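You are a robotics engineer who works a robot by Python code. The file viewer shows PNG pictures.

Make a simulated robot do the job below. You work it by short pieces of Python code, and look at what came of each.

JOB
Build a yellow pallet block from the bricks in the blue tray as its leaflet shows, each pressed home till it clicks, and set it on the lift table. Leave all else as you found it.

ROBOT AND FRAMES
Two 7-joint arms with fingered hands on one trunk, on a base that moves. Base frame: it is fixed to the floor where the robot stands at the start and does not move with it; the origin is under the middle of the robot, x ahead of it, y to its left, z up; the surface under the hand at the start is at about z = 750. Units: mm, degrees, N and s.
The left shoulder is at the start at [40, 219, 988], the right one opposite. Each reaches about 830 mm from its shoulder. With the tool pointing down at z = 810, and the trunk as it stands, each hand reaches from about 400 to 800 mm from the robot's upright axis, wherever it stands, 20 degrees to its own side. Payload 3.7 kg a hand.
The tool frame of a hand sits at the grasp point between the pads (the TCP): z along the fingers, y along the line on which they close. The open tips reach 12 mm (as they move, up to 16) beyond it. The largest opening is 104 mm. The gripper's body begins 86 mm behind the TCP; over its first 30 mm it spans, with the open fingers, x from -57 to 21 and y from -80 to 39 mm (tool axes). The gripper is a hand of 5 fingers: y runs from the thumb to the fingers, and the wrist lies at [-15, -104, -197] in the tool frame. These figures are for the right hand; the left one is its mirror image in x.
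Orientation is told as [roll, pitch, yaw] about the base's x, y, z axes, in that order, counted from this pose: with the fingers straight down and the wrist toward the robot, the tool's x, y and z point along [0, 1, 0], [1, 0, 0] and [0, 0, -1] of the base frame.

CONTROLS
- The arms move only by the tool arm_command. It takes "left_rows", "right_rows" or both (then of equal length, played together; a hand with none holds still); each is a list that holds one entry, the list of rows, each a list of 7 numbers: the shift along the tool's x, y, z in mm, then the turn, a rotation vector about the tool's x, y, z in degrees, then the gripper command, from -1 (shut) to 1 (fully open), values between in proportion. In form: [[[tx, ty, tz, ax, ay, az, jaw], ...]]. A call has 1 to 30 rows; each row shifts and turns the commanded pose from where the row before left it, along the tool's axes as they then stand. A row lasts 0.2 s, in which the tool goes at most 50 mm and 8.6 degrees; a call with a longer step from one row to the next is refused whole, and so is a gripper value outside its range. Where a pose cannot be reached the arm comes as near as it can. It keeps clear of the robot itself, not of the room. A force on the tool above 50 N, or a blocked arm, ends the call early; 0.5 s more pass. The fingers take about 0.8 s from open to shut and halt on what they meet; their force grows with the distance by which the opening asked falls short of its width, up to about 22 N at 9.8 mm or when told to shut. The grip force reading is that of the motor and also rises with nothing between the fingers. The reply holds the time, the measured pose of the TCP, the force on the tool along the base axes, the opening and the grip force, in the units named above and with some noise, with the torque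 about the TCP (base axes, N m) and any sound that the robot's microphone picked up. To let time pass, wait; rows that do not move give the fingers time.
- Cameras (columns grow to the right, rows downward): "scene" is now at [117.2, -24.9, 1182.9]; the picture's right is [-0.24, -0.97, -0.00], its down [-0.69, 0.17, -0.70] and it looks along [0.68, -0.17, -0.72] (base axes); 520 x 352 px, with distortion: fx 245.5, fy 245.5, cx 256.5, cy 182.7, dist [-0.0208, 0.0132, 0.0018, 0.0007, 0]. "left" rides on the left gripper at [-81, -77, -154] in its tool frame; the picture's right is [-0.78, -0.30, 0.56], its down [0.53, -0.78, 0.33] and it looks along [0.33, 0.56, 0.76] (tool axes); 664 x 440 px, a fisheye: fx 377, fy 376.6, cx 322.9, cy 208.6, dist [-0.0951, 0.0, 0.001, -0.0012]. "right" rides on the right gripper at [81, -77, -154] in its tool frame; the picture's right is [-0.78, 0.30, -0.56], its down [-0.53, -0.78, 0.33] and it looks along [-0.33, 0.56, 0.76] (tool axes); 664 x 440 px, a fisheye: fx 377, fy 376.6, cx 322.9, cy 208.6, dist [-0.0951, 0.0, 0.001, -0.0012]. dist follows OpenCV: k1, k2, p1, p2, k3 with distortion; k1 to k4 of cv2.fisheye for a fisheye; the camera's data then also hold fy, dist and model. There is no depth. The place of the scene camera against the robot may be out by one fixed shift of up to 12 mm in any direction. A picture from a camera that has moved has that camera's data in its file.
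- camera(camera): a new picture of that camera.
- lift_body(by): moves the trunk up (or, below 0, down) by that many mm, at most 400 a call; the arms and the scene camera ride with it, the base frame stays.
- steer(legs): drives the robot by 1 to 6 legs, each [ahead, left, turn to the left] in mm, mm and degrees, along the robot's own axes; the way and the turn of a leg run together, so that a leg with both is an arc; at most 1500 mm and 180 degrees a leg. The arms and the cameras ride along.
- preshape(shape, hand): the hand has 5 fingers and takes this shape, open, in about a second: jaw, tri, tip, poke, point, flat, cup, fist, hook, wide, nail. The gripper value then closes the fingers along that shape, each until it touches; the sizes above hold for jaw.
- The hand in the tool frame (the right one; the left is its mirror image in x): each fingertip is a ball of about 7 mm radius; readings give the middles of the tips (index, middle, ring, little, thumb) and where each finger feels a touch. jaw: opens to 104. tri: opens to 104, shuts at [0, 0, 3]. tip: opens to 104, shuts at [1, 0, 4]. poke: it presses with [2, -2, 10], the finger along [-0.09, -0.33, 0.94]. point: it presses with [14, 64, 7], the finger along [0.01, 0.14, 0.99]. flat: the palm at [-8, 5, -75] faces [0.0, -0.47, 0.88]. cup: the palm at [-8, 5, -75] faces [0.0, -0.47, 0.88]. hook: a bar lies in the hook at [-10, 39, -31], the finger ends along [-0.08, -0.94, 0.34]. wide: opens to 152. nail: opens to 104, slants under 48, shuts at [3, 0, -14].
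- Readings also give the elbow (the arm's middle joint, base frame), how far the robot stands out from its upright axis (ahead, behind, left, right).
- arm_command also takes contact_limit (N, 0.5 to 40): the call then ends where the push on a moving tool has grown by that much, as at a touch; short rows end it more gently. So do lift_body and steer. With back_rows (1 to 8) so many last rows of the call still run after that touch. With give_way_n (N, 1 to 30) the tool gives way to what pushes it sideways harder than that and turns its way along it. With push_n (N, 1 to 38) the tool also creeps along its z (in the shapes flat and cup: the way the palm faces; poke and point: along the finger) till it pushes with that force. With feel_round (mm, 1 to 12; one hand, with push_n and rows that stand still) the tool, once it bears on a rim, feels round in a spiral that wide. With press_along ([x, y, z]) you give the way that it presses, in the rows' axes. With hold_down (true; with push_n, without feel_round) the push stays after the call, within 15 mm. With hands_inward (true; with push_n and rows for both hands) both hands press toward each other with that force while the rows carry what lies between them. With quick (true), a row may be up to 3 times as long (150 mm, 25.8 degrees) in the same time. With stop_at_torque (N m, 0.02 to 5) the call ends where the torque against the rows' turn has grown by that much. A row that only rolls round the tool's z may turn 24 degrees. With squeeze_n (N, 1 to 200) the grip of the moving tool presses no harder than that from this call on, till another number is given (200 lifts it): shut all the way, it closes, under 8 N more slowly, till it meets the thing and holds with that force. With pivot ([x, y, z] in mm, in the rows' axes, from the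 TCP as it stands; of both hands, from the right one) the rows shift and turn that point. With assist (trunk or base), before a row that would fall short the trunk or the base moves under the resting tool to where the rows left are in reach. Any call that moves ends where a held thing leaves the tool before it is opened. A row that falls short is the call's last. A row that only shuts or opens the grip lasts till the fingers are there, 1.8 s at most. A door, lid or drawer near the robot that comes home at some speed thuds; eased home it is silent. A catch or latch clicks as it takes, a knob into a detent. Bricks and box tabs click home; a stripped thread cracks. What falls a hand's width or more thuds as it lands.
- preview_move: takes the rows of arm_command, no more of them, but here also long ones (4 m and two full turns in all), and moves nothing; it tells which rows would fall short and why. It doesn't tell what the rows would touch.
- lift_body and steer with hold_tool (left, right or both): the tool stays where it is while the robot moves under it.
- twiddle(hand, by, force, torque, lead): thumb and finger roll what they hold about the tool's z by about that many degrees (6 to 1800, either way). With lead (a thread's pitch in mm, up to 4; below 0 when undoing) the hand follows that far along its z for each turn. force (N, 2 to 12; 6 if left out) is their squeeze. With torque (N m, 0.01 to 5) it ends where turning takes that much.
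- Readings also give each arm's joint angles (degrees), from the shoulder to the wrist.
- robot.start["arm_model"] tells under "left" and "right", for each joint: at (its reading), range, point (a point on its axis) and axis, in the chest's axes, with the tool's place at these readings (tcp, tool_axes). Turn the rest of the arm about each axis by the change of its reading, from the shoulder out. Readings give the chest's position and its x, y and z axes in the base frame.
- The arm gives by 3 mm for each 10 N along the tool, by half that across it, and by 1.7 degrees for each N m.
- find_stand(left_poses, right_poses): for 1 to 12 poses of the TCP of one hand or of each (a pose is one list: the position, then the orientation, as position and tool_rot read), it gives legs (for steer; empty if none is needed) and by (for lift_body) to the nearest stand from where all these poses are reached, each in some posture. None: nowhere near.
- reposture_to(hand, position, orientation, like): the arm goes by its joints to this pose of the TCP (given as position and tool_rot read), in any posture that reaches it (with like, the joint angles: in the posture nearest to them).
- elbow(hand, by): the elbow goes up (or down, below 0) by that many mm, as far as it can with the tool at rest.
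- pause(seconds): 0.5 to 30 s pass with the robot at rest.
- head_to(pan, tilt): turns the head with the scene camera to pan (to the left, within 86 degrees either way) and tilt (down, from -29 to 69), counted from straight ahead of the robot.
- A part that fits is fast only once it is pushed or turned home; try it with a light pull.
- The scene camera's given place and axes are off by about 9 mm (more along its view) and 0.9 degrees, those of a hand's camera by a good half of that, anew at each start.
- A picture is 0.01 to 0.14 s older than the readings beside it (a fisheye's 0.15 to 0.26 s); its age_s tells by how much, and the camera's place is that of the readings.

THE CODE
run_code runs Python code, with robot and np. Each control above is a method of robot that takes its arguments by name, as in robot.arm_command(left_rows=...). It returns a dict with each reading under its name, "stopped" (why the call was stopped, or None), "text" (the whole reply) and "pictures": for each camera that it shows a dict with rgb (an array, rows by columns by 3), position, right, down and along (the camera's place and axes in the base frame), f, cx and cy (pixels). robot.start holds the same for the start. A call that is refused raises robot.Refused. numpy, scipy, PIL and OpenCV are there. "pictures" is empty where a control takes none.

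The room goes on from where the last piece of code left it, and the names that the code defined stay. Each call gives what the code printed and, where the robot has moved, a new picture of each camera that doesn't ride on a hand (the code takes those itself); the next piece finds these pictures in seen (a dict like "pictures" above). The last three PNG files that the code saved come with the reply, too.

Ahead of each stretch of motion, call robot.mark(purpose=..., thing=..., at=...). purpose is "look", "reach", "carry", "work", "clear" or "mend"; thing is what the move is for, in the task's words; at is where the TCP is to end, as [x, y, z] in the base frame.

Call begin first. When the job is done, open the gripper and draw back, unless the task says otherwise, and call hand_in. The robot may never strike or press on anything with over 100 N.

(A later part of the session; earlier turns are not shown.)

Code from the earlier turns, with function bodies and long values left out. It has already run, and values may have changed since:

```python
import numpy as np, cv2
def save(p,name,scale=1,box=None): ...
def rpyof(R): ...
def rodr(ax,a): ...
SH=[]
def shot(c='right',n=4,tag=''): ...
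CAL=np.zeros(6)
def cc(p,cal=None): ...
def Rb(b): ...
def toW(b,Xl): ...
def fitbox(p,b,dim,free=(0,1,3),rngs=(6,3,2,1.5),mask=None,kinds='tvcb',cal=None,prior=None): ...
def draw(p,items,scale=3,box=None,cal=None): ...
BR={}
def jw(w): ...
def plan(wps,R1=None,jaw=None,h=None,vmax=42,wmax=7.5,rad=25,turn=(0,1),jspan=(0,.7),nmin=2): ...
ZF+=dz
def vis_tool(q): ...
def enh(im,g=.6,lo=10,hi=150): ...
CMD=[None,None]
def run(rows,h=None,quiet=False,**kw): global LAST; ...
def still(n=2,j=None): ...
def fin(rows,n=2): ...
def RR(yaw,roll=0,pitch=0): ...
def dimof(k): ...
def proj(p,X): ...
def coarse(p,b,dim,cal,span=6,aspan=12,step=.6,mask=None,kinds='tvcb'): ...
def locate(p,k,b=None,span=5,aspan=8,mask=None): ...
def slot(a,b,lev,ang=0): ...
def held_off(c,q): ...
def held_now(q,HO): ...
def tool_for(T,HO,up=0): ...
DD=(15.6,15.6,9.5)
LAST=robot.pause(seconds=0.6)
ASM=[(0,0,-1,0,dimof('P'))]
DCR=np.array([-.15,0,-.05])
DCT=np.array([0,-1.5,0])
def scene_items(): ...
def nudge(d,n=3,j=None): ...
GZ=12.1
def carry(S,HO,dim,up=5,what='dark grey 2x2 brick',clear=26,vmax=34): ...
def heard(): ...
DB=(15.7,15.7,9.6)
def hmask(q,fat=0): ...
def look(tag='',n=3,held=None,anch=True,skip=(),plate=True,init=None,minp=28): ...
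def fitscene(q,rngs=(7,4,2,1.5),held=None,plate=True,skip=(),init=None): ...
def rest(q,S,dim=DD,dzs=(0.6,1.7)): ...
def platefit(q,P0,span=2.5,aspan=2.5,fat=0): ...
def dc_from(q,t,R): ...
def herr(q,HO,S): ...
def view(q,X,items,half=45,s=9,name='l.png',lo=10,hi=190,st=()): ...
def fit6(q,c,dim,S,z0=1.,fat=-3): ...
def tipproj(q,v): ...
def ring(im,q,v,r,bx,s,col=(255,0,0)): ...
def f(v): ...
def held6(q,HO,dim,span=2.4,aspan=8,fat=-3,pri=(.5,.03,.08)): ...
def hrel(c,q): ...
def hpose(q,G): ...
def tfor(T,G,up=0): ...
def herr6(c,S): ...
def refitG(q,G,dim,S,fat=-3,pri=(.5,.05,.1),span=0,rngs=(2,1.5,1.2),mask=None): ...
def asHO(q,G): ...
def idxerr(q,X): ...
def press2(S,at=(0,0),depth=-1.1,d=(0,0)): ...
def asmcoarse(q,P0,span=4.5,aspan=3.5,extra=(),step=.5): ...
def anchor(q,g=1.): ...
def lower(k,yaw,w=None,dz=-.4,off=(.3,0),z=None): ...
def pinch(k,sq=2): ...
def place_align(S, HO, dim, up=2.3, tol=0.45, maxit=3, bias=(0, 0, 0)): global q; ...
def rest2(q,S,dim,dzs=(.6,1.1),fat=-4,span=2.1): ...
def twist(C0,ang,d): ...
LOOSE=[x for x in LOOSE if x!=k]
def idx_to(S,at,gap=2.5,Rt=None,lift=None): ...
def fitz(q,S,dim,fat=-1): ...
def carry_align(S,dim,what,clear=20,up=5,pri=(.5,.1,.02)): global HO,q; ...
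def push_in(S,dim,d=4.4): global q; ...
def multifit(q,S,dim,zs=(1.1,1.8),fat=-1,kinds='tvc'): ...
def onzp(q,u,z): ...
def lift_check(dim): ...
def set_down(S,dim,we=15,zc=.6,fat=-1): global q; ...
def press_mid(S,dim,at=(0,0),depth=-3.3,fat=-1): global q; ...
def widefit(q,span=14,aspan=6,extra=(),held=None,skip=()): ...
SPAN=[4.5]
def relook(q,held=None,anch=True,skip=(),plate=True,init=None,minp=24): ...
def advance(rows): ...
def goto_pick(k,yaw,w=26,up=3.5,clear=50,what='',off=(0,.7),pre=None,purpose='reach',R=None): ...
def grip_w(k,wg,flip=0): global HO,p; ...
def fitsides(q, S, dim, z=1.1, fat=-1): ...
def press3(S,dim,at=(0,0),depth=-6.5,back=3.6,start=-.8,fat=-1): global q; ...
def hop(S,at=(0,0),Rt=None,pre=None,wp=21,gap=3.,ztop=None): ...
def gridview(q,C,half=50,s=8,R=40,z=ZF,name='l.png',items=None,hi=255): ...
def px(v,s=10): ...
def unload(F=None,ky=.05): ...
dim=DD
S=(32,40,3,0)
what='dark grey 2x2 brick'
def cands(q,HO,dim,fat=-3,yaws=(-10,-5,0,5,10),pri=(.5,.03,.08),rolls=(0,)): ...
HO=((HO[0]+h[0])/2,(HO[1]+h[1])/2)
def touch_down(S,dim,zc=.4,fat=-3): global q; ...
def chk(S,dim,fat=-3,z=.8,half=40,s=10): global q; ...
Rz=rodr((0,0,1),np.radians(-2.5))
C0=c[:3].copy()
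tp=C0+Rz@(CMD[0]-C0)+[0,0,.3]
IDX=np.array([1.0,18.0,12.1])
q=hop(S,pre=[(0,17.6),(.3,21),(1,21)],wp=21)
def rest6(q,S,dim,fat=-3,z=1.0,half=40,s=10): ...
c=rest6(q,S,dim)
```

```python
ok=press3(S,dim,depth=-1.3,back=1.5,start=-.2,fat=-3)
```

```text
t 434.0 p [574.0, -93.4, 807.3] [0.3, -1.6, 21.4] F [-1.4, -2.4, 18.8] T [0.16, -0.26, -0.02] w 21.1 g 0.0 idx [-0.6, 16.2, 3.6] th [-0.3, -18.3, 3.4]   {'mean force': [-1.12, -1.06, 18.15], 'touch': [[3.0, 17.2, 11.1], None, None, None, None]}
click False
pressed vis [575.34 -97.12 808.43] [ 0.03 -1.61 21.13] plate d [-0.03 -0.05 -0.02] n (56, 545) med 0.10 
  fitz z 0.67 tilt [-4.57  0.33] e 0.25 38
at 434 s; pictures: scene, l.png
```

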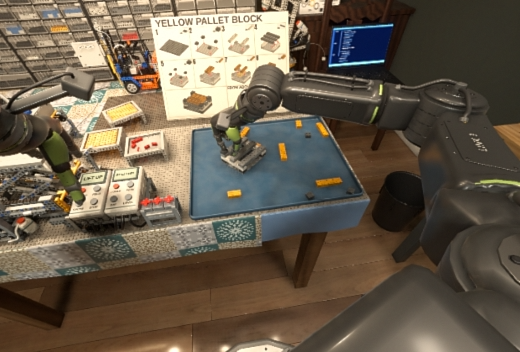

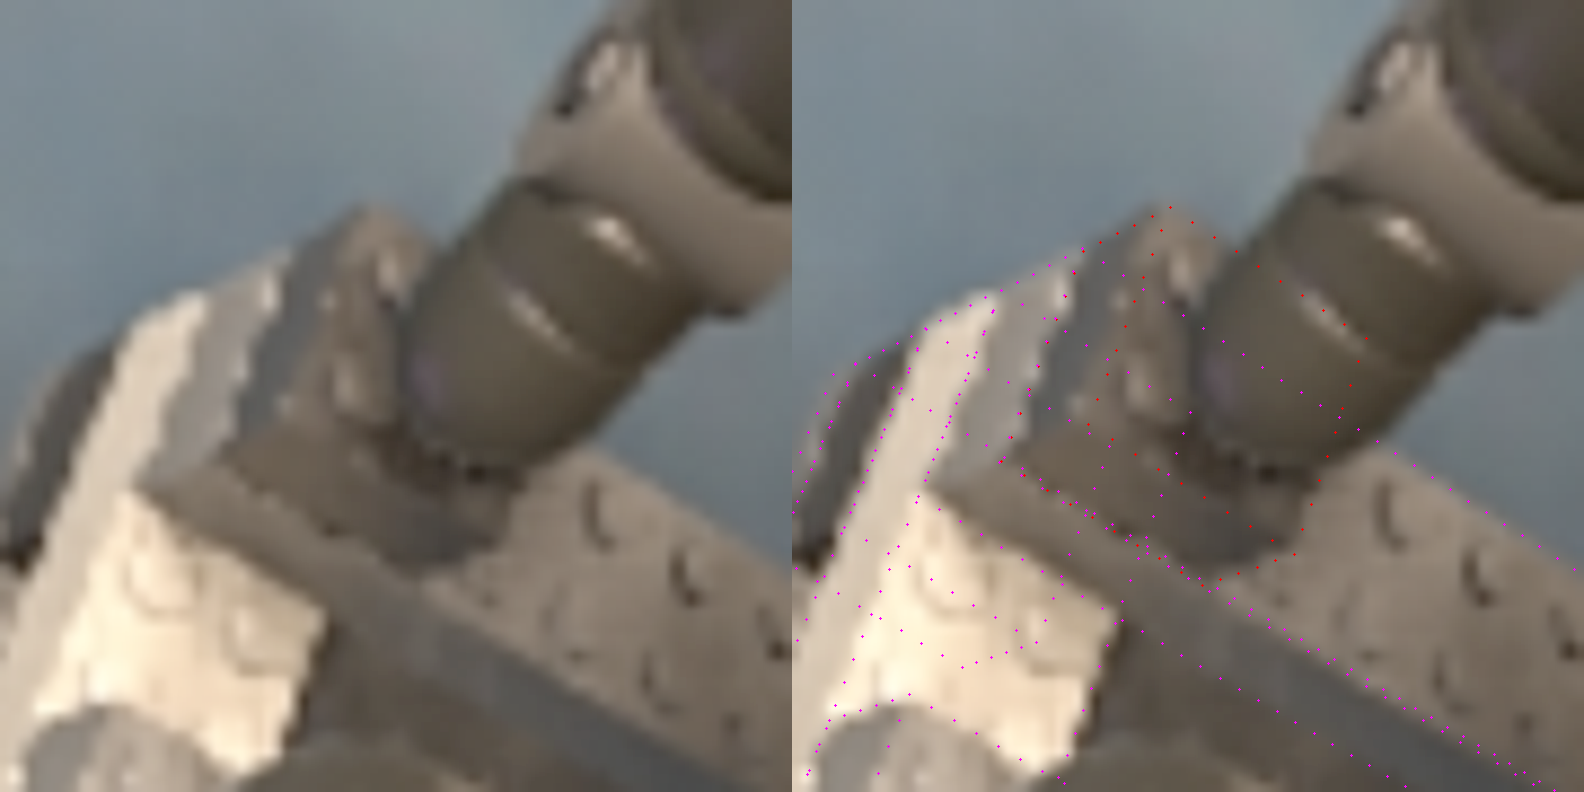

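```python
X=toW(slot(*S),np.array([0,0,9.6])); t,R=vis_tool(q); print((Rb(BR['P']).T@(t+R@np.array(LAST['right_touch'][0])-X)).round(2))
def rock(d,n=3,fat=-3):
    global q
    run([nudge(Rb(BR['P'])@np.array(d,float)/n,0)[0] for i in range(n)]+still(2)); ok=bool(heard()); print('click',ok)
    q=look('pressed',8,anch=False); c=fitz(q,S,dim,fat)
    X=toW(slot(*S),np.array([0,0,9.6])); t,R=vis_tool(q); tc=LAST.get('right_touch')
    if tc and tc[0]: print('  contact',(Rb(BR['P']).T@(t+R@np.array(tc[0])-X)).round(2))
    T=slot(*S); view(q,T,[(T,dim)]+scene_items(),90 if dim[0]>40 else 45,4.4 if dim[0]>40 else 8.8,hi=255); return ok
ok=rock((0,-3.2,-.5))
```

```text
[0.71 2.75 0.62]
t 435.2 p [573.6, -91.9, 809.0] [0.3, -1.7, 21.5] F [-3.2, -0.3, 20.3] T [0.2, -0.26, 0.09] w 20.2 g 0.0 idx [-0.6, 16.2, 3.6] th [-0.3, -18.3, 3.4]  ['heard: click'] {'mean force': [-4.17, 0.38, 19.33], 'touch': [[3.1, 19.2, 12.3], None, None, None, None]}
click True
pressed vis [575.01 -98.21 808.26] [ 0.11 -1.69 21.33] plate d [0.12 0.18 0.01] n (58, 568) med 0.11 
  fitz z 0.46 tilt [-2.27 -1.06] e 0.22 35
  contact [ 1.9   1.94 -0.66]
at 435 s; pictures: scene, l.png
```

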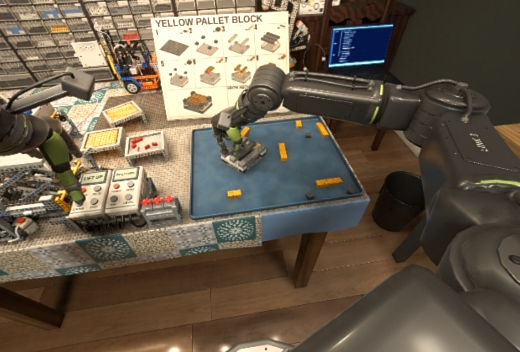

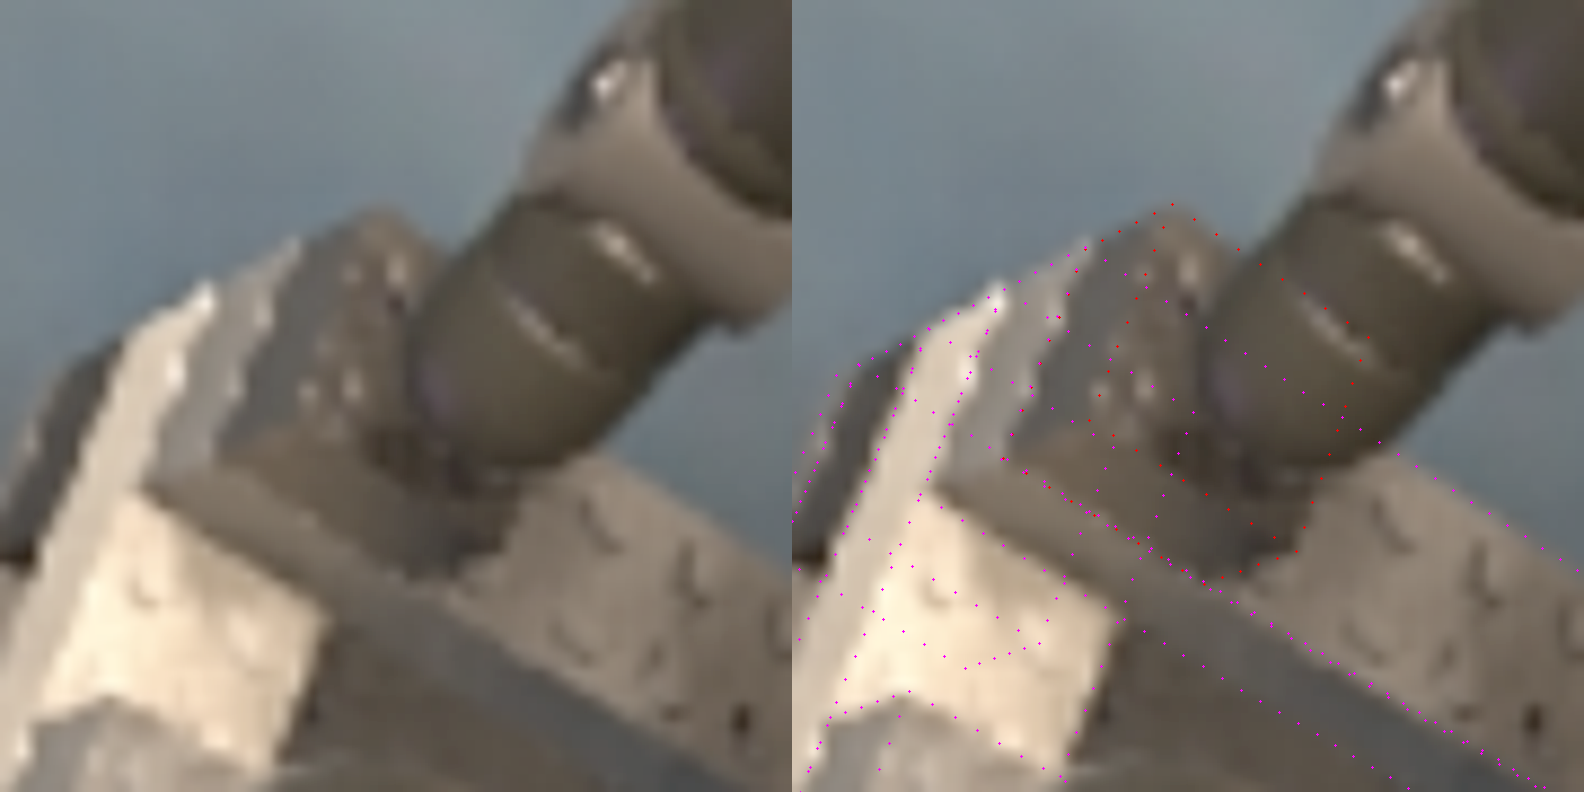

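```python
ASM.append((32,40,3,0,DB))
IDX=np.array([2.8,18.0,12.1])
def unload(fy=17.3,defl=.065):
    F=LAST['right_mean force'][2]; t,R=vis_tool(q)
    tg=t+R@np.array([0,fy-defl*F,3.7])-CMD[1]@np.array([0,fy,3.7]); d=tg-CMD[0]; print('unload',(CMD[1].T@d).round(1))
    return [nudge(d*f,0)[0] for f in (.3,.26,.2,.16)]+[nudge(d*.08+[0,0,1.5],0)[0]]
def look2(tag,n=6,held=None,span=16,anch=True):
    global ASM
    q=shot(n=n,tag=tag); q['ft']=np.array(LAST['right_fingertips']); q['w']=LAST['right_gripper_width']
    A_=ASM; ASM=[]; best=None
    try:
        for i_,rg in [(np.r_[DCR,DCT],(7,4,2,1.5)),(dc_from(q,CMD[0],CMD[1]),(4,3,2,1.5))]:
            fitscene(q,rngs=rg,held=held,plate=False,init=i_); t,R=vis_tool(q)
            sc=q['nobs'][0]/(q['med']+.15)/(1+(np.linalg.norm(t-CMD[0])/5)**2)
            if best is None or sc>best[0]: best=(sc,q['dc'].copy())
    finally: ASM=A_
    q['dc']=best[1]; P0=BR['P'].copy()
    ex=[] if held is None else [(held_now(q,held[0])-[0,0,1,0],tuple(np.array(held[1])+[3,3,2]))]
    Pc,sc=asmcoarse(q,P0,span=span,aspan=6,extra=ex,step=.9); print('[wide d',(Pc-P0)[[0,1,3]].round(1),'score %.1f]'%sc,end=' ')
    if sc>4.5:
        BR['P']=Pc; P=fitscene(q,rngs=(2.5,1.5,1.3),held=held,plate=True,init=q['dc']); BR['P']=P; SPAN[0]=4.5
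    else: SPAN[0]=14
    t,R=vis_tool(q); q['vt']=t; q['vR']=R
    print(tag,'vis',t.round(2),rpyof(R).round(2),'P',BR['P'].round(1),q['nobs'],'med %.2f'%q['med'],end=' ')
    if anch: anchor(q,.6)
    else: print()
    return q
def goto_pick(k,yaw,w=26,up=3.5,clear=50,what='',off=(0,.7),pre=None,purpose='reach',R=None):
    b=BR[k]; R=RR(yaw) if R is None else R; tp=np.array([b[0],b[1],ZF+GZ])-R@np.array([.3+off[0],-.7+off[1],0])
    robot.mark(purpose=purpose,thing=what,at=[round(x) for x in tp])
    sv=[CMD[0].copy(),CMD[1].copy()]; pre=pre or []; advance(pre)
    c0=CMD[0].copy(); zt=max(ZF+GZ+clear,c0[2]+16)
    rows=fin(pre+plan([[c0[0],c0[1],zt+4],[tp[0],tp[1],max(ZF+GZ+clear,zt-15)],tp+[0,0,up]],R,jw(w),rad=12,turn=(.15,.8),jspan=(.2,.6),vmax=36),4)
    CMD[0],CMD[1]=sv
    t=robot.preview_move(right_rows=[rows])['text']
    if not t.startswith('every row is in reach'): print(t); raise RuntimeError('reach')
    run(rows,quiet=True); print(LAST['stopped'] or '',LAST['right_mean force'])
    q=look2('at '+k)
    BR[k]=locate(q,k,span=3,aspan=6,mask=hmask(q,-3)); return q
k='D5'; dim=DD; S=(32,-40,3,0)
p=goto_pick(k,62,w=26,up=4,what=what,off=(0,0),pre=unload(),clear=58)
save(enh(draw(p,scene_items(),2.2,None,CAL+p['dc']),.7,10,255),'r.png')
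view(p,BR[k],[(BR[k],dim)],45,8.8,hi=255)
t,R=vis_tool(p); print(R.T@(BR[k][:3]-t), p['ft'])
```

```text
unload [  3.    1.2 -13.3]
 [0.02, -0.1, -0.04]
[wide d [ 0.1  1.3 -1.1] score 7.4] at D5 vis [ 555.28 -353.37  768.57] [ 0.03 -0.21 61.51] P [ 574.4 -138.   755.6   18.4] (373, 363) med 0.18   vis-cmd [-1.53 -0.52 -3.13] [ 0.2  -0.07 -0.49]
D5 at [ 556.25 -353.43  755.6   -30.9 ] moved [ 0.04 -0.11  0.23] score 9.0 err 0.32 n 44
[-0.89846588  0.35954467 12.96804519] [[ -0.1  19.3   3.9]
 [ -9.4  -3.  -47.2]
 [-24.8  -6.  -56. ]
 [-36.1  -8.2 -62.1]
 [  0.  -21.1   2.3]]
at 440 s; pictures: scene, r.png, l.png
```

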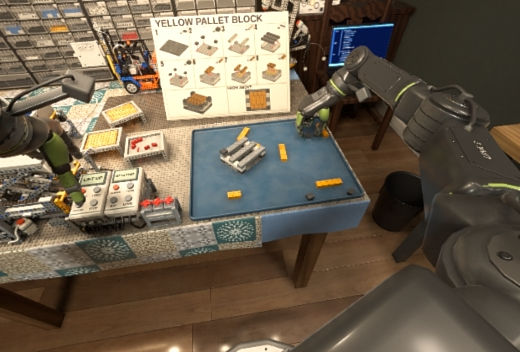

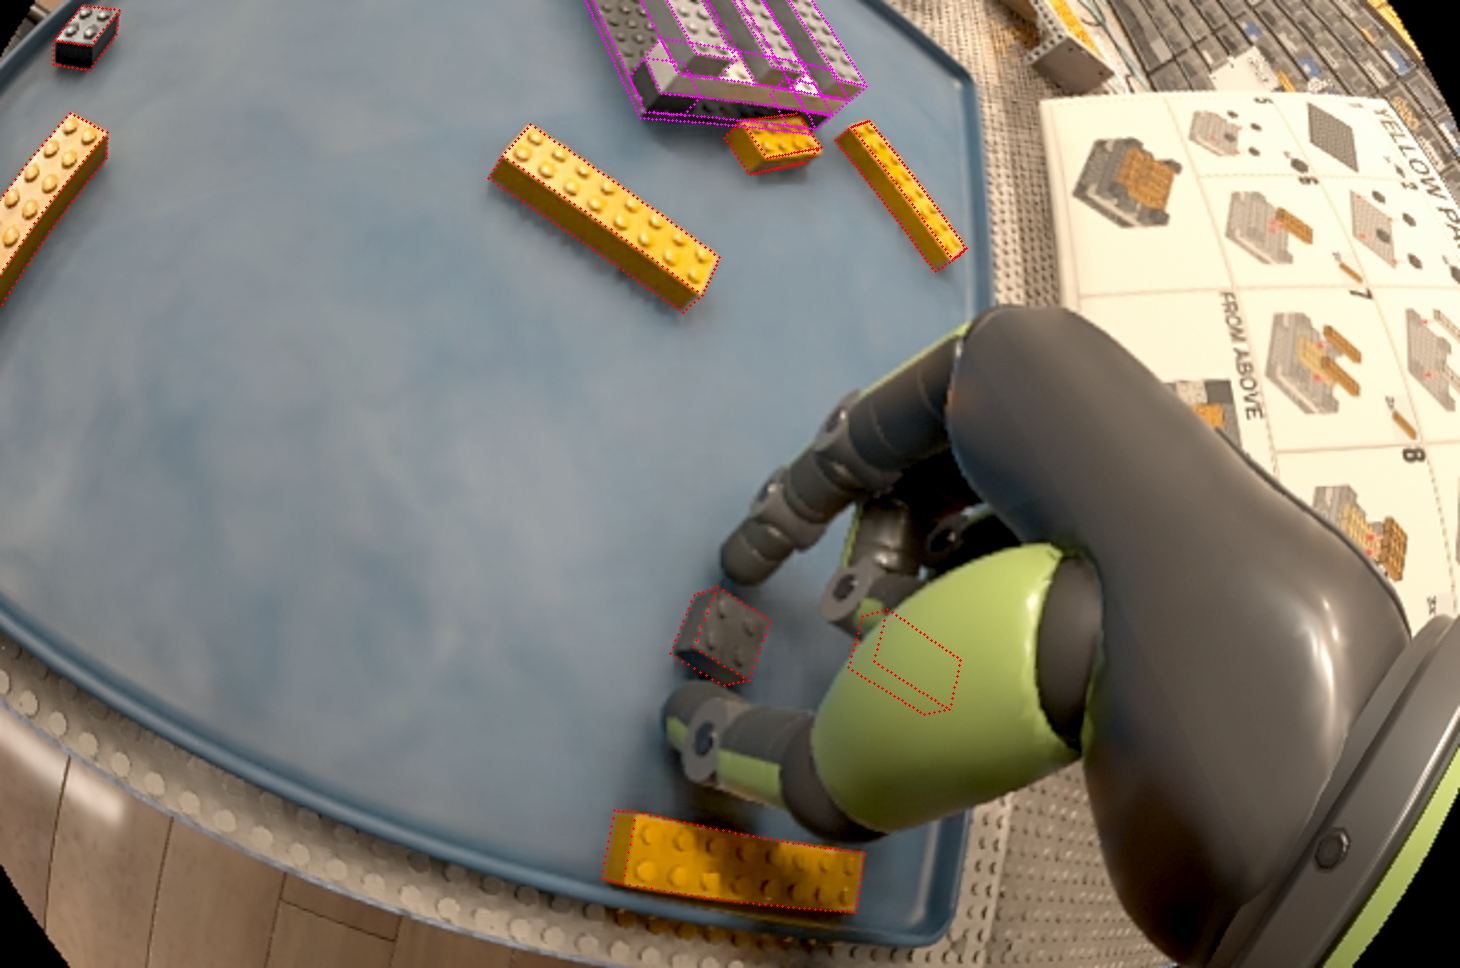

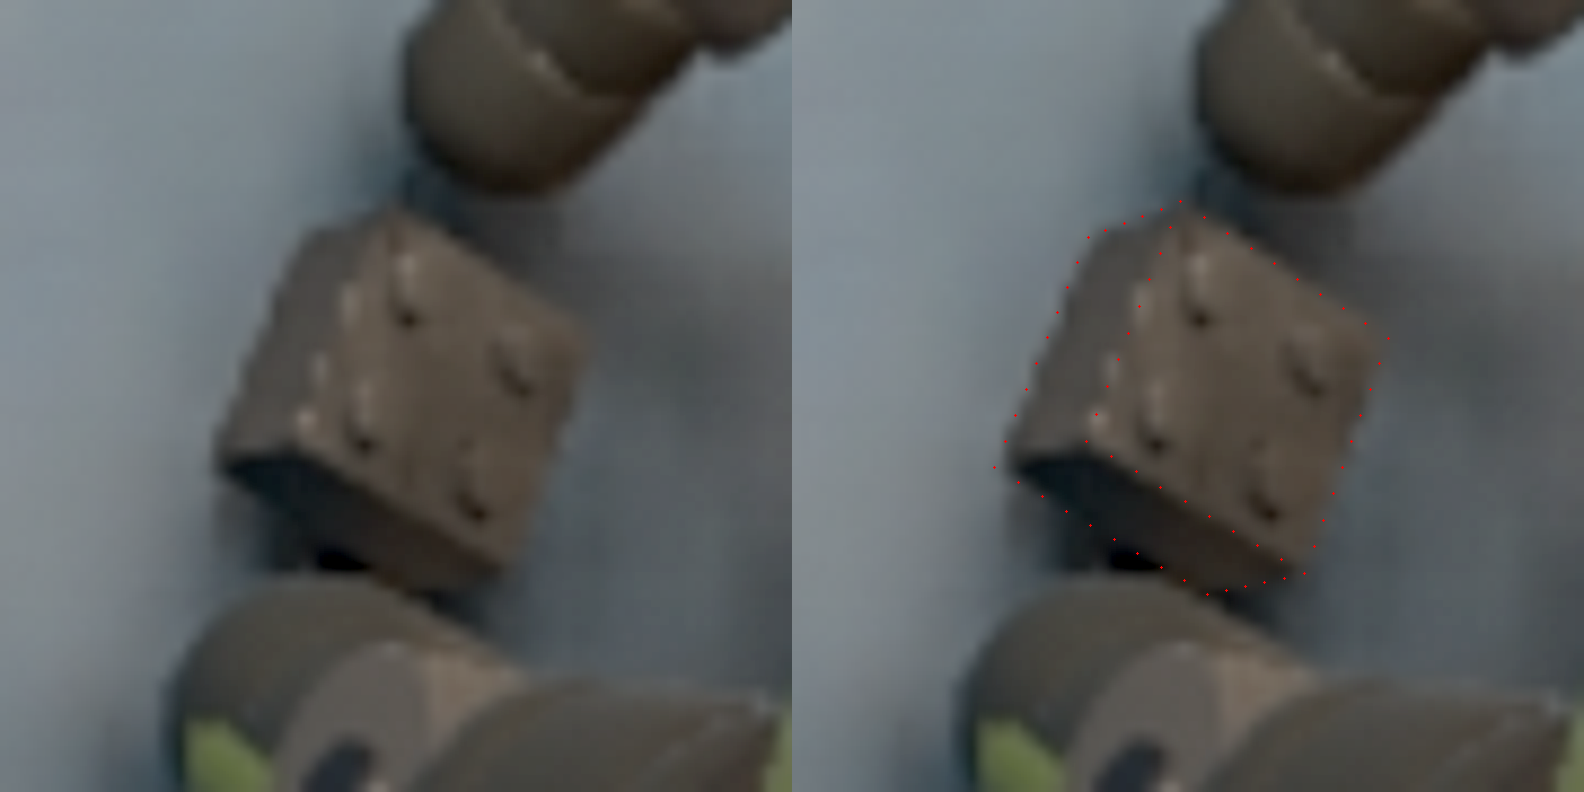

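```python
def grip2(k,wg=10.5,rel=0,fat=-2,nst=6):
    global p,HO
    dim=dimof(k); run(still(nst,jw(wg)),squeeze_n=200)
    if k in LOOSE: LOOSE.remove(k)
    b=BR[k].copy(); b[3]+=rel
    p=look('g',8,anch=False,plate=False)
    c_,s=coarse(p,b,dim,CAL+p['dc'],2.7,10 if dim[0]<20 else 4,.3,hmask(p,fat))
    c,e,n=fitbox(p,c_,dim,cal=CAL+p['dc'],rngs=(2,1.5,1.2),mask=hmask(p,fat)); HO=held_off(c,p); print('grip',HO[0].round(2),round(HO[1],1),round(e,2),n)
    h=max(45,int(dim[0]*1.1)); view(p,c,[(c,dim)],h,396/h,hi=255,name='r.png'); return c
lower(k,62,dz=-.2,off=(.3,-.7)); print(LAST['right_mean force'],LAST.get('right_touch'))
c=grip2(k,rel=90)
```

```text
[0.72, -0.05, 1.68] [[2.7, 21.1, 12.4], None, None, None, [3.7, -24.7, 12.3]]
t 442.3 p [554.6, -348.7, 765.4] [0.3, -0.4, 62.3] F [-0.7, -0.3, 1.3] T [0.01, 0.03, 0.01] w 14.2 g 8.4 idx [0.9, 11.3, 2.4] th [0.6, -13.9, 2.6]   {'mean force': [-0.15, 0.01, 1.92], 'touch': [[0.9, 8.3, 4.2], None, None, None, [0.4, -9.0, 3.5]]}
g vis [ 555.61 -352.53  766.67] [ 0.16 -0.23 62.02] plate d [ 0.  0. -0.] n (348, 359) med 0.21 (plate kept)
grip [-0.87 -1.01 11.07] 1.0 0.26 17
at 442 s; pictures: scene, r.png
```

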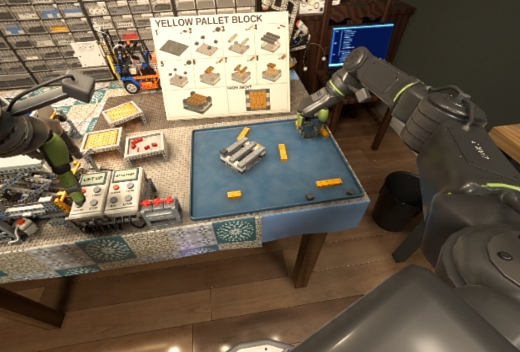

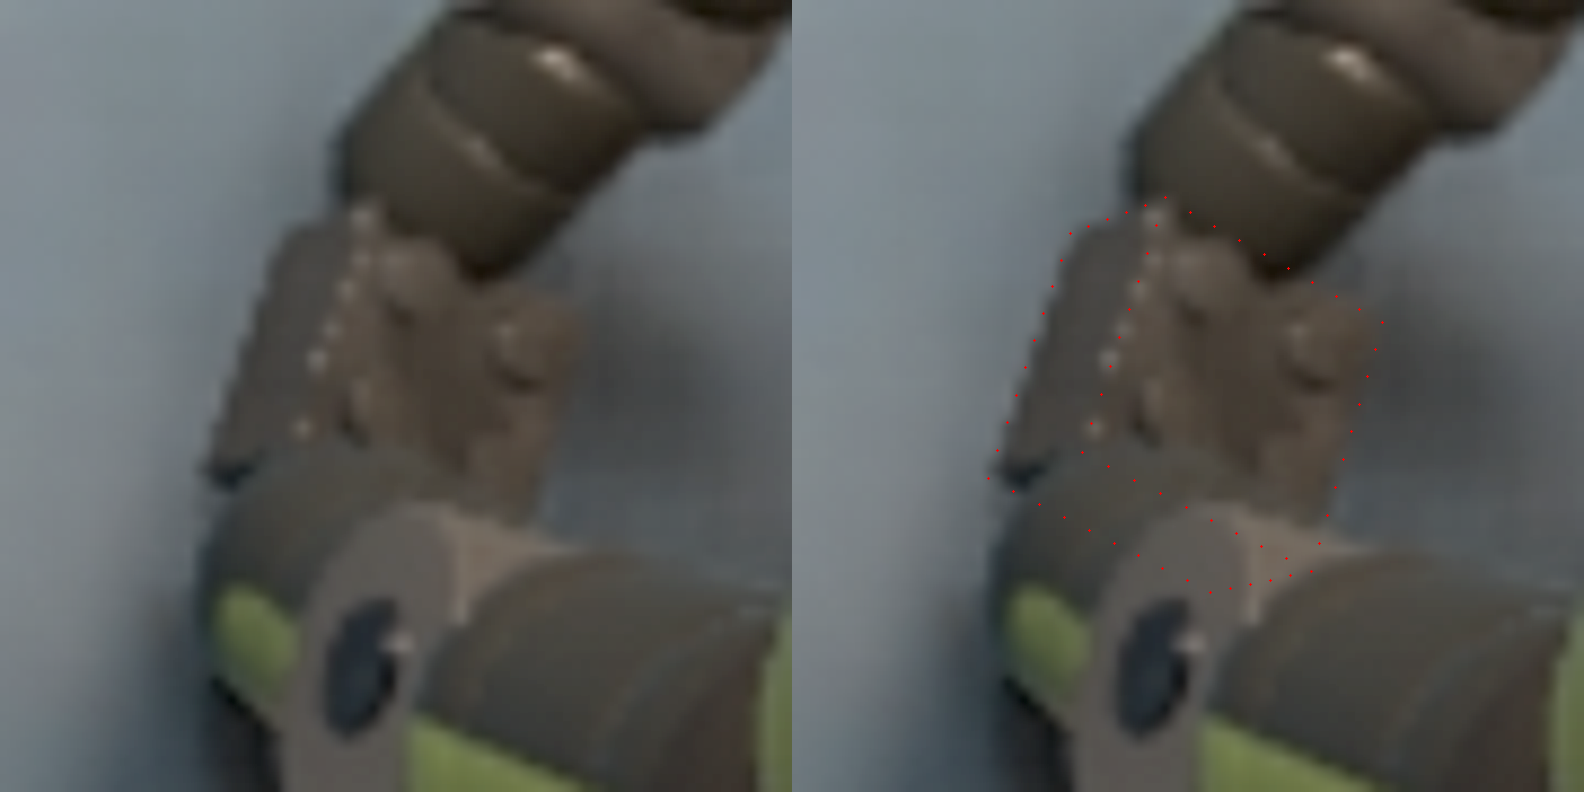

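```python
def carry2(S,dim,what,clear=22,up=6,fat=-3):
    global q,HO
    q=carry(S,HO,dim,up=up,what=what,clear=clear)
    if LAST['stopped']: return None
    c,h=held6(q,HO,dim,span=2.1,aspan=8,fat=fat); print(herr6(c,S).round(2))
    if np.abs(h[0]-HO[0]).max()>2 or abs(h[1]-HO[1])>8 or abs(c[5])>7 or abs(c[4])>7:
        print('ODD'); view(q,c,[(c,dim)]+scene_items(),50,8,hi=255); return None
    HO=h
    e=place_align(S,HO,dim,up=2.7,tol=.6,maxit=2)
    c,h=held6(q,HO,dim,span=.6,aspan=2,fat=fat); print(herr6(c,S).round(2)); HO=((HO[0]+h[0])/2,(HO[1]+h[1])/2)
    view(q,c,[(c,dim)]+scene_items(),40,10,lo=30,hi=230,st=[(c,dim)]); return c
robot.mark(purpose='carry',thing=what,at=[round(x) for x in tool_for(slot(*S),HO,0)[0]])
c=carry2(S,dim,what)
```

```text
t 446.0 p [615.6, -161.4, 802.5] [0.1, -0.2, 17.8] F [0.9, -0.1, -0.2] T [-0.01, -0.03, -0.02] w 12.8 g 6.8 idx [1.2, 11.8, 3.6] th [0.6, -13.9, 2.6]   {'mean force': [0.29, 0.11, -0.11], 'touch': [[1.1, 8.1, 3.5], None, None, None, [0.5, -7.1, 3.1]]}
hover vis [ 616.14 -164.26  805.25] [-0.27 -0.27 17.55] plate d [-0.08  0.66 -0.24] n (41, 619) med 0.09   vis-cmd [-1.99  0.38  0.59] [-0.18 -0.34  0.15]
held [-1.29 -0.66 11.07] -0.4 tilt [-4.1  0.4] e 0.24 n 20
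[-1.32 -0.    6.59 -1.04 -4.11  0.37]
al vis [ 617.25 -163.63  802.21] [ 0.16 -0.05 18.48] plate d [ 0.13 -0.06 -0.05] n (36, 588) med 0.09   vis-cmd [-0.19  0.24  0.84] [ 0.17  0.01 -0.11]
   err [-0.17  0.44  3.54 -0.06] [0.2, 0.01, -0.06] 
held [-0.67 -1.23 11.06] -0.3 tilt [-3.7  0.6] e 0.15 n 21
[-0.75  1.06  3.55  0.03 -3.73  0.62]
at 448 s; pictures: scene, l.png
```

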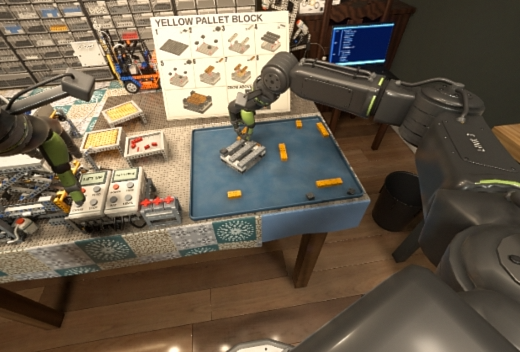

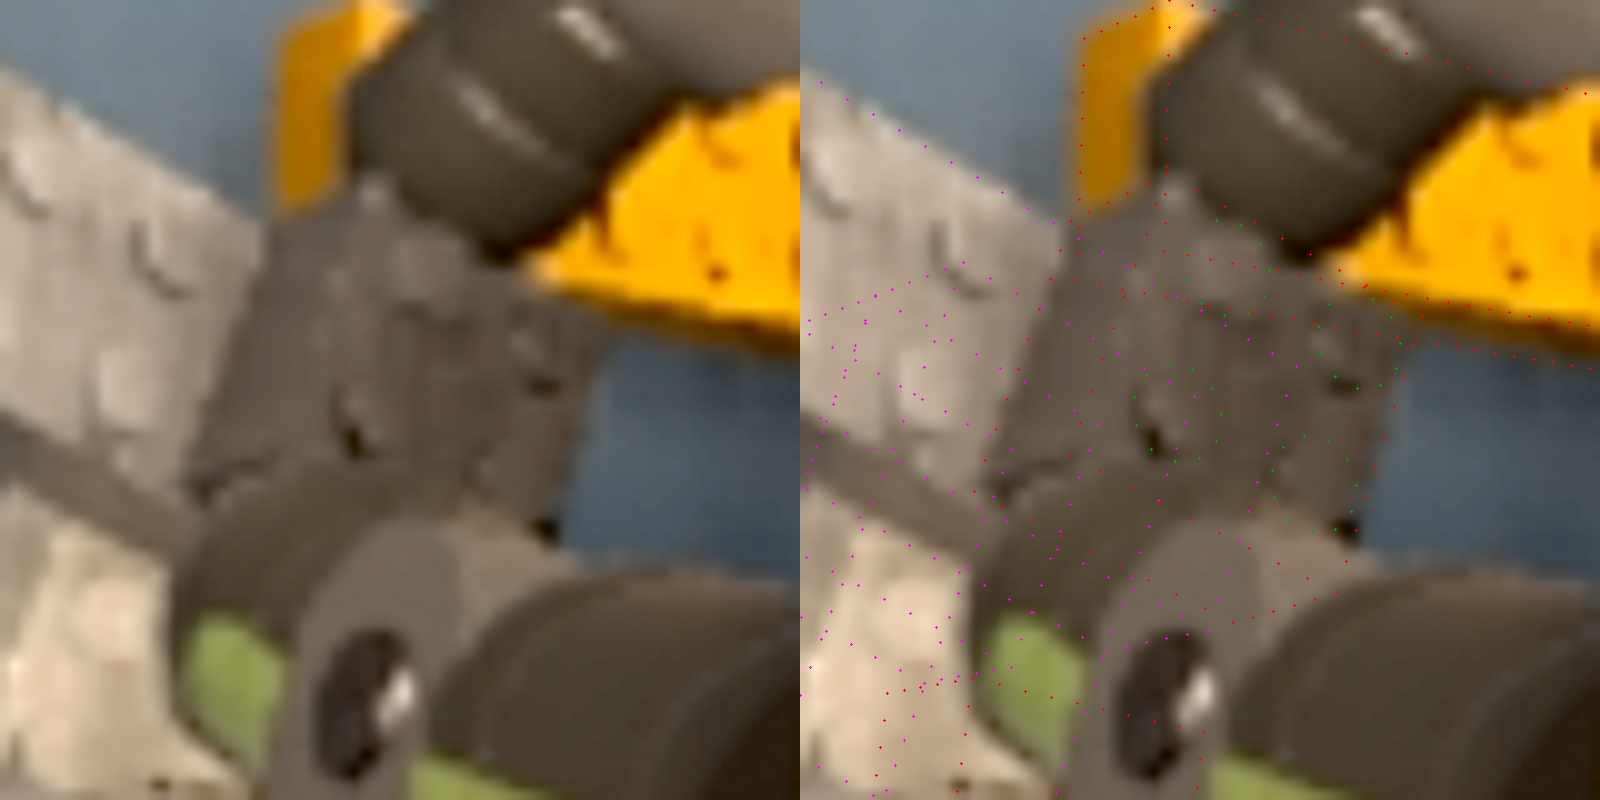

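```python
def set_down2(S,dim,we=14.5,zc=.8,fat=-3,bias=(0,0)):
    global q
    e=herr(q,HO,S); Rp=Rb(BR['P']); t=q['vt']; e[:2]-=bias
    res=Rp.T@(CMD[0]-t)
    d=np.array([-e[0]-res[0],-e[1]-res[1],0])*.8; dz=zc-e[2]-res[2]
    run([nudge(Rp@d+[0,0,dz*.5],0)[0],nudge([0,0,dz*.5],0)[0]]+still(2)+still(3,jw(we)),quiet=True)
    return chk(S,dim,fat=fat)
c=set_down2(S,dim); c2=rest6(q,S,dim)
```

```text
chk vis [ 617.92 -163.24  799.45] [ 0.27  0.42 18.61] plate d [0.09 0.16 0.17] n (29, 502) med 0.08 
F [-0.1, -0.08, 1.5] hand err [-0.05  0.71  0.79 -0.05] 0.0 None
held [-2.09 -0.5  11.13] -1.5 tilt [-2.4  1.1] e 0.17 n 27
   brick [ 0.4  -0.39  0.72 -1.22 -2.42  1.06]
  rest6 [ 0.2  -0.2   0.94 -1.71 -1.92  1.05] e 0.09 n 27
at 449 s; pictures: scene, l.png
```

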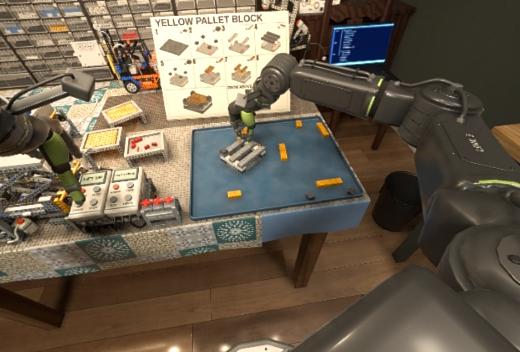

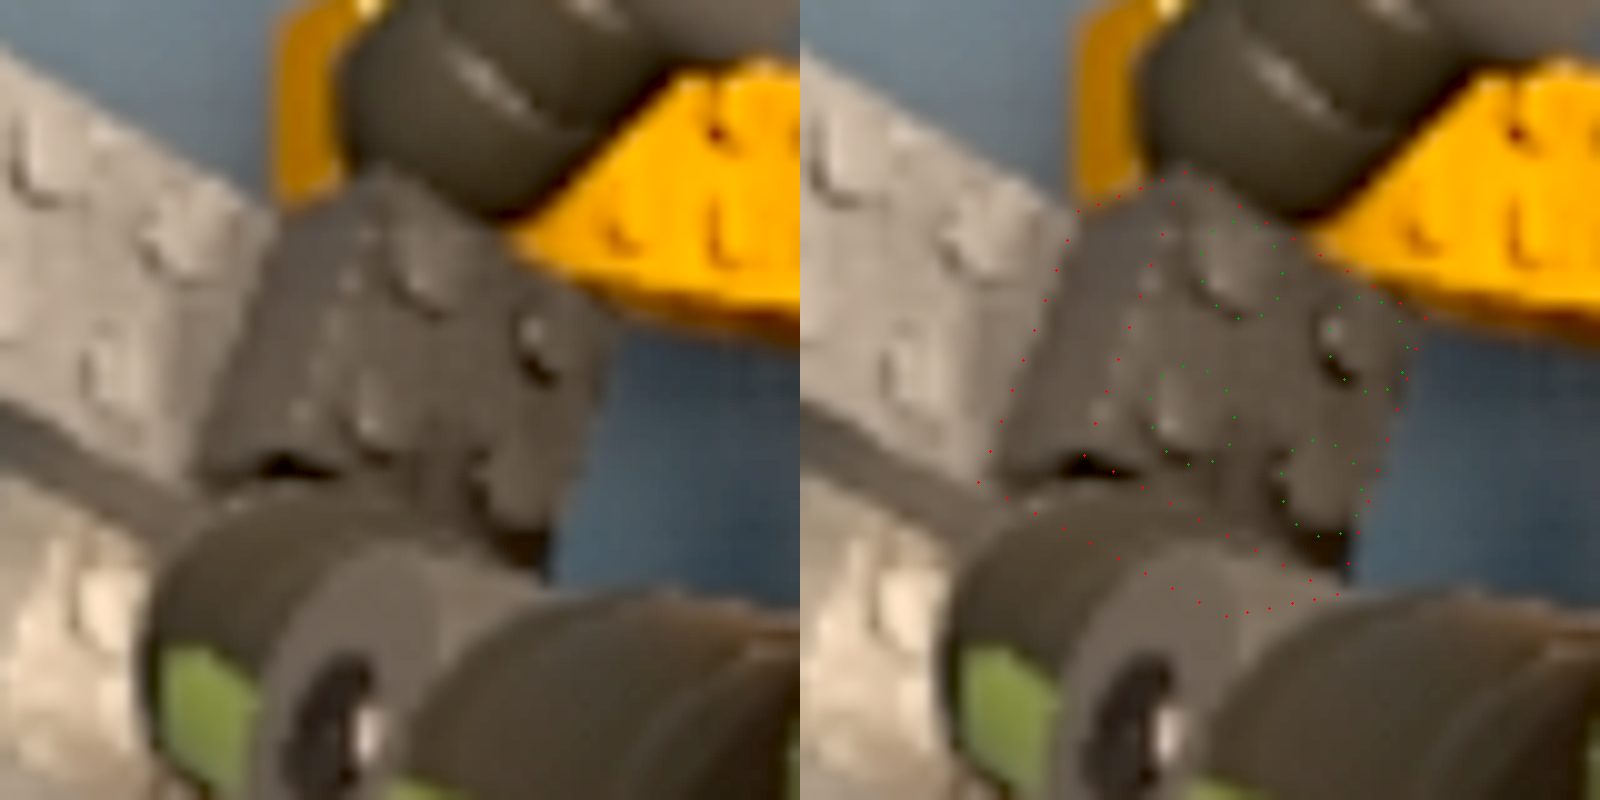

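```python
def hop_press2(S,dim,pre=[(.3,18),(1,21)],wp=21,depth=-1.3,back=1.5,start=-.2):
    global q
    robot.mark(purpose='work',thing=what,at=[round(x) for x in toW(slot(*S),np.array([0,0,9.6]))-CMD[1]@IDX])
    q=hop(S,pre=pre,wp=wp); c=rest6(q,S,dim); e=herr6(c,S)
    ie=idxerr(q,toW(slot(*S),np.array([0,0,9.6]))); print('idx',ie.round(2))
    if max(abs(e[0]),abs(e[1]))>.65 or abs(e[3])>4 or e[2]>1.55 or np.abs(ie[:2]).max()>3.5: print('NOT PRESSED'); return None
    ok=press3(S,dim,depth=depth,back=back,start=start,fat=-3)
    X=toW(slot(*S),np.array([0,0,9.6])); t,R=vis_tool(q); tc=LAST.get('right_touch')
    if tc and tc[0]: print('  contact',(Rb(BR['P']).T@(t+R@np.array(tc[0])-X)).round(2))
    return ok
ok=hop_press2(S,dim)
```

```text
t 451.7 p [599.7, -170.2, 813.8] [0.7, 0.3, 18.7] F [0.2, 0.0, 0.0] T [0.05, 0.0, 0.02] w 21.0 g 0.1 idx [0.5, 18.1, 4.4] th [0.0, -19.5, 2.6]   {'mean force': [0.12, -0.18, -0.07]}
hop vis [ 600.88 -174.03  813.99] [ 0.53  0.29 18.48] plate d [ 0.57 -0.91 -0.18] n (103, 616) med 0.09   vis-cmd [-0.45 -0.53  0.01] [ 0.28  0.44 -0.02]
  rest6 [ 0.01 -0.12  1.07  0.28 -1.44  1.95] e 0.13 n 38
idx [-0.8   0.85  4.63]
t 454.2 p [603.1, -169.9, 807.7] [0.6, -1.3, 18.7] F [-0.7, -2.7, 17.8] T [0.18, -0.3, -0.03] w 18.9 g 0.1 idx [0.7, 16.3, 4.2] th [0.0, -19.5, 2.6]  ['heard: click'] {'mean force': [1.07, -2.12, 17.51], 'touch': [[3.1, 17.5, 12.6], None, None, None, None]}
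click True
pressed vis [ 603.54 -174.56  808.4 ] [ 0.47 -1.28 18.33] plate d [-0.03 -0.03 -0.02] n (71, 604) med 0.09 
  fitz z -0.04 tilt [-0.48  0.07] e 0.17 37
  contact [ 1.46 -0.2  -0.98]
at 454 s; pictures: scene, l.png
```

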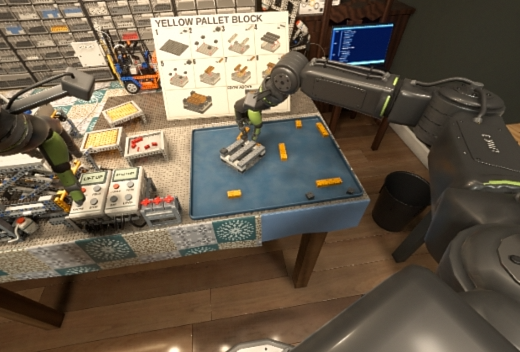

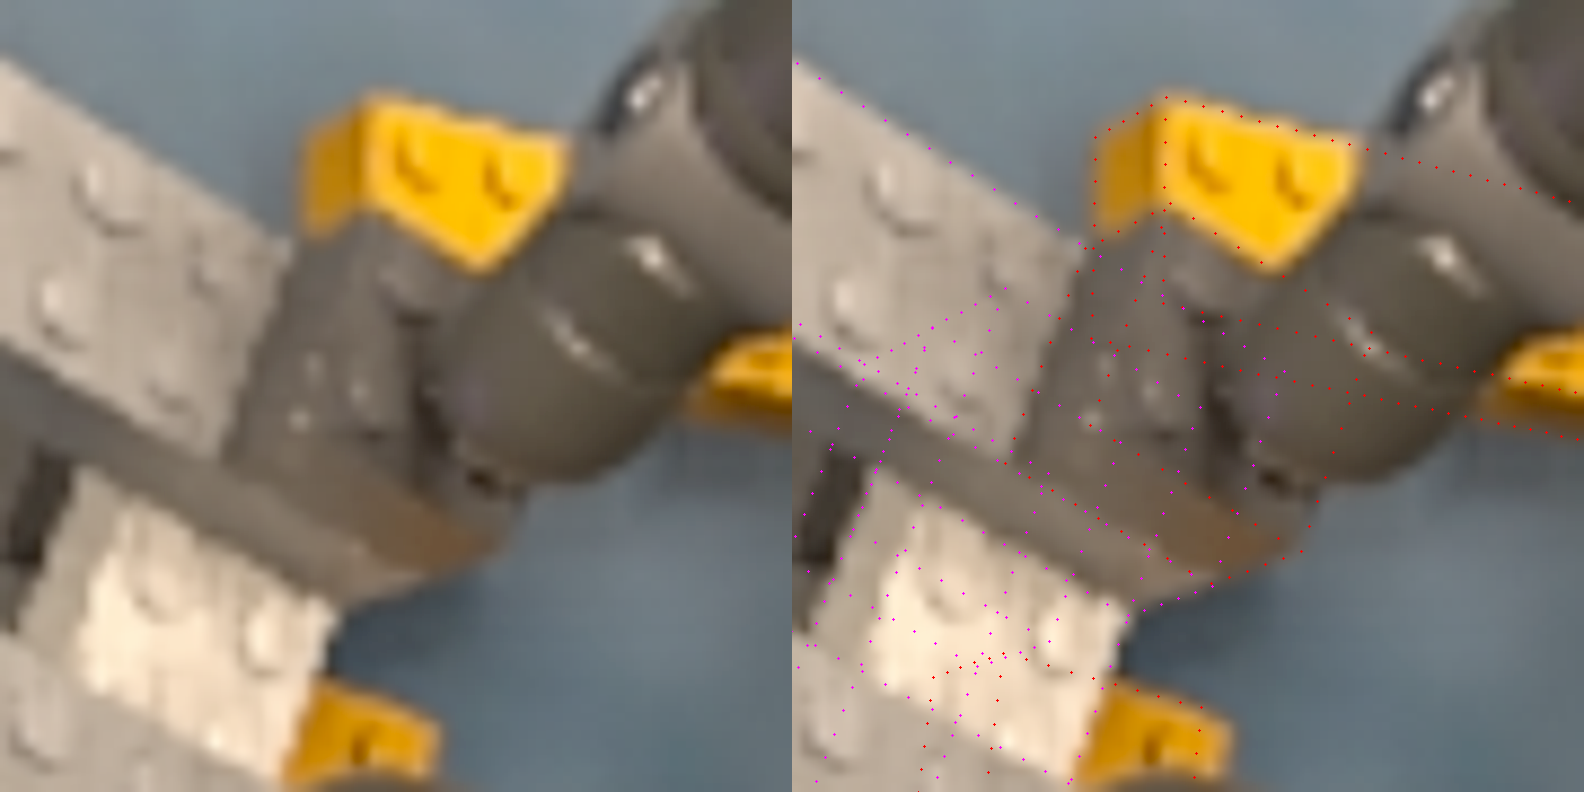

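```python
ASM.append((32,-40,3,0,DB))
def bestviews(k,n=2):
    out=[]
    for i,s_ in enumerate(SH):
        if 'dc' not in s_ or 'ft' not in s_: continue
        pc=cc(s_,CAL+s_['dc']); X=BR[k][:3]; 
        if (X-pc['position'])@pc['along']<50: continue
        u=proj(pc,X)
        if 50<u[0]<610 and 45<u[1]<395 and not hmask(s_,15)[int(u[1]),int(u[0])]: out.append((np.linalg.norm(X-pc['position']),i))
    return sorted(out)
ims=[]
for k_ in ('D7','D8'):
    v=bestviews(k_); print(k_,[(round(a),i,SH[i]['tag']) for a,i in v[:8]])
    if v: ims.append(gridview(SH[v[0][1]],BR[k_],50,8,items=[(BR[k_],DD)]))
save(np.concatenate(ims,1),'l.png')
```

```text
D7 [(173, 68, 'pry'), (177, 126, 'g'), (179, 90, 'pressed'), (182, 125, 'at W2'), (185, 67, 'over'), (187, 89, 'pre'), (189, 88, 'hop'), (192, 121, 'pressed')]
D8 [(156, 126, 'g'), (162, 125, 'at W2')]
at 454 s; pictures: l.png
```

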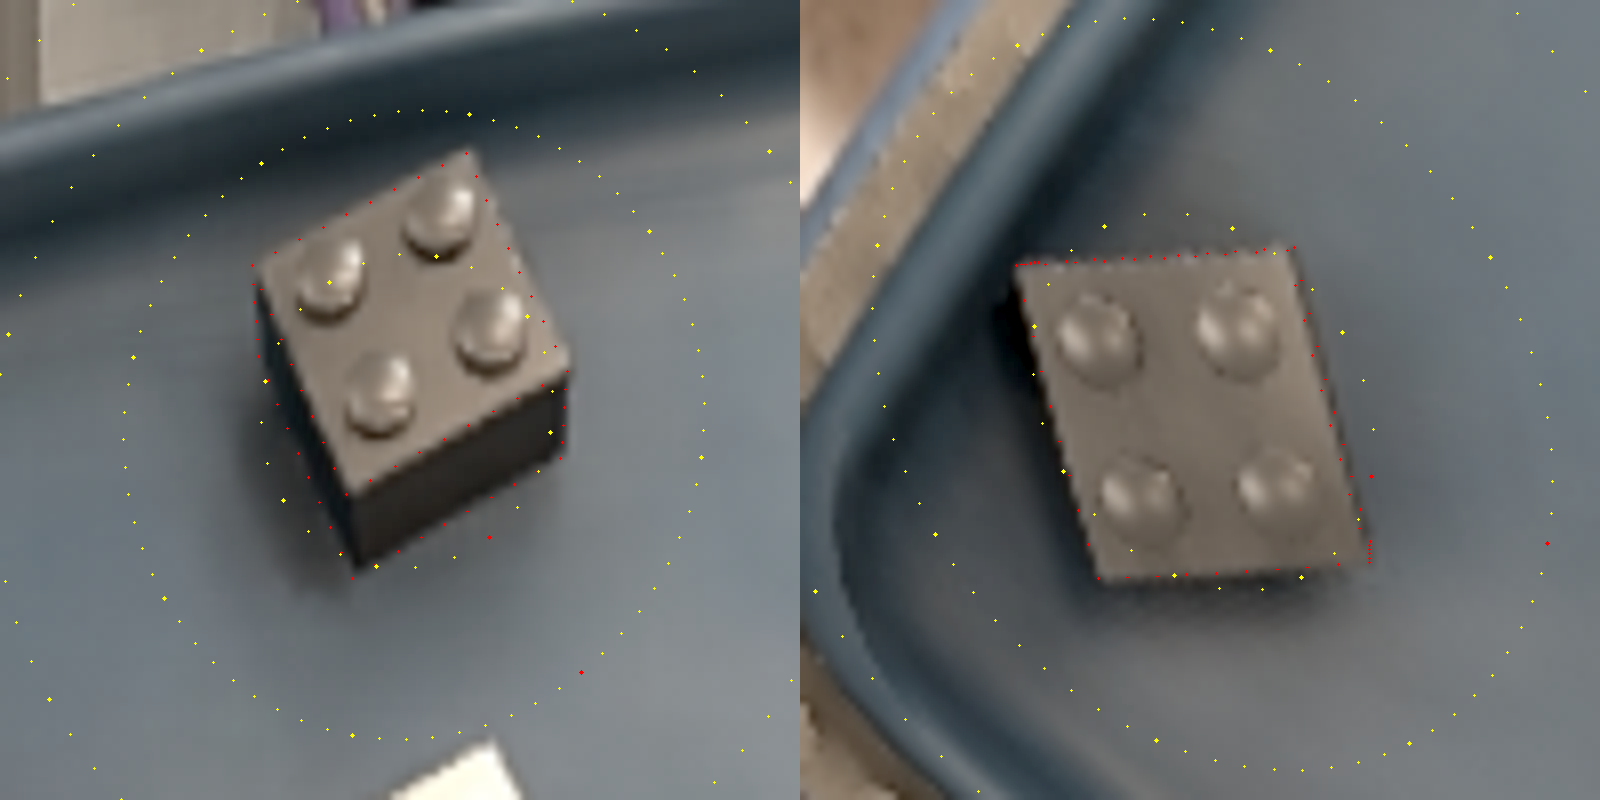

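```python
k='D7'; dim=DD; S=(-32,40,3,0)
p=goto_pick(k,81,w=25,up=7,what=what,off=(0,0),pre=unload(),clear=58)
view(p,BR[k],[(BR[k],dim)],60,6.6,hi=255)
t,R=vis_tool(p); print(R.T@(BR[k][:3]-t), (t-CMD[0]).round(2))
```

```text
unload [ -0.4   2.2 -12.9]
 [0.06, -0.1, -0.38]
[wide d [0. 0. 0.] score 0.0] at D7 vis [ 371.55 -207.51  775.03] [-0.37 -0.12 80.79] P [ 575.1 -138.1  755.6   18.1] (148, 0) med 0.13   vis-cmd [1.39 0.87 0.33] [ 0.06 -0.39 -0.21]
D7 at [ 369.77 -208.85  755.6    -6.77] moved [0.02 0.18 1.2 ] score 6.9 err 0.31 n 36
[ 1.67012812 -1.64673025 19.4130736 ] [0.56 0.35 0.13]
at 459 s; pictures: scene, l.png
```

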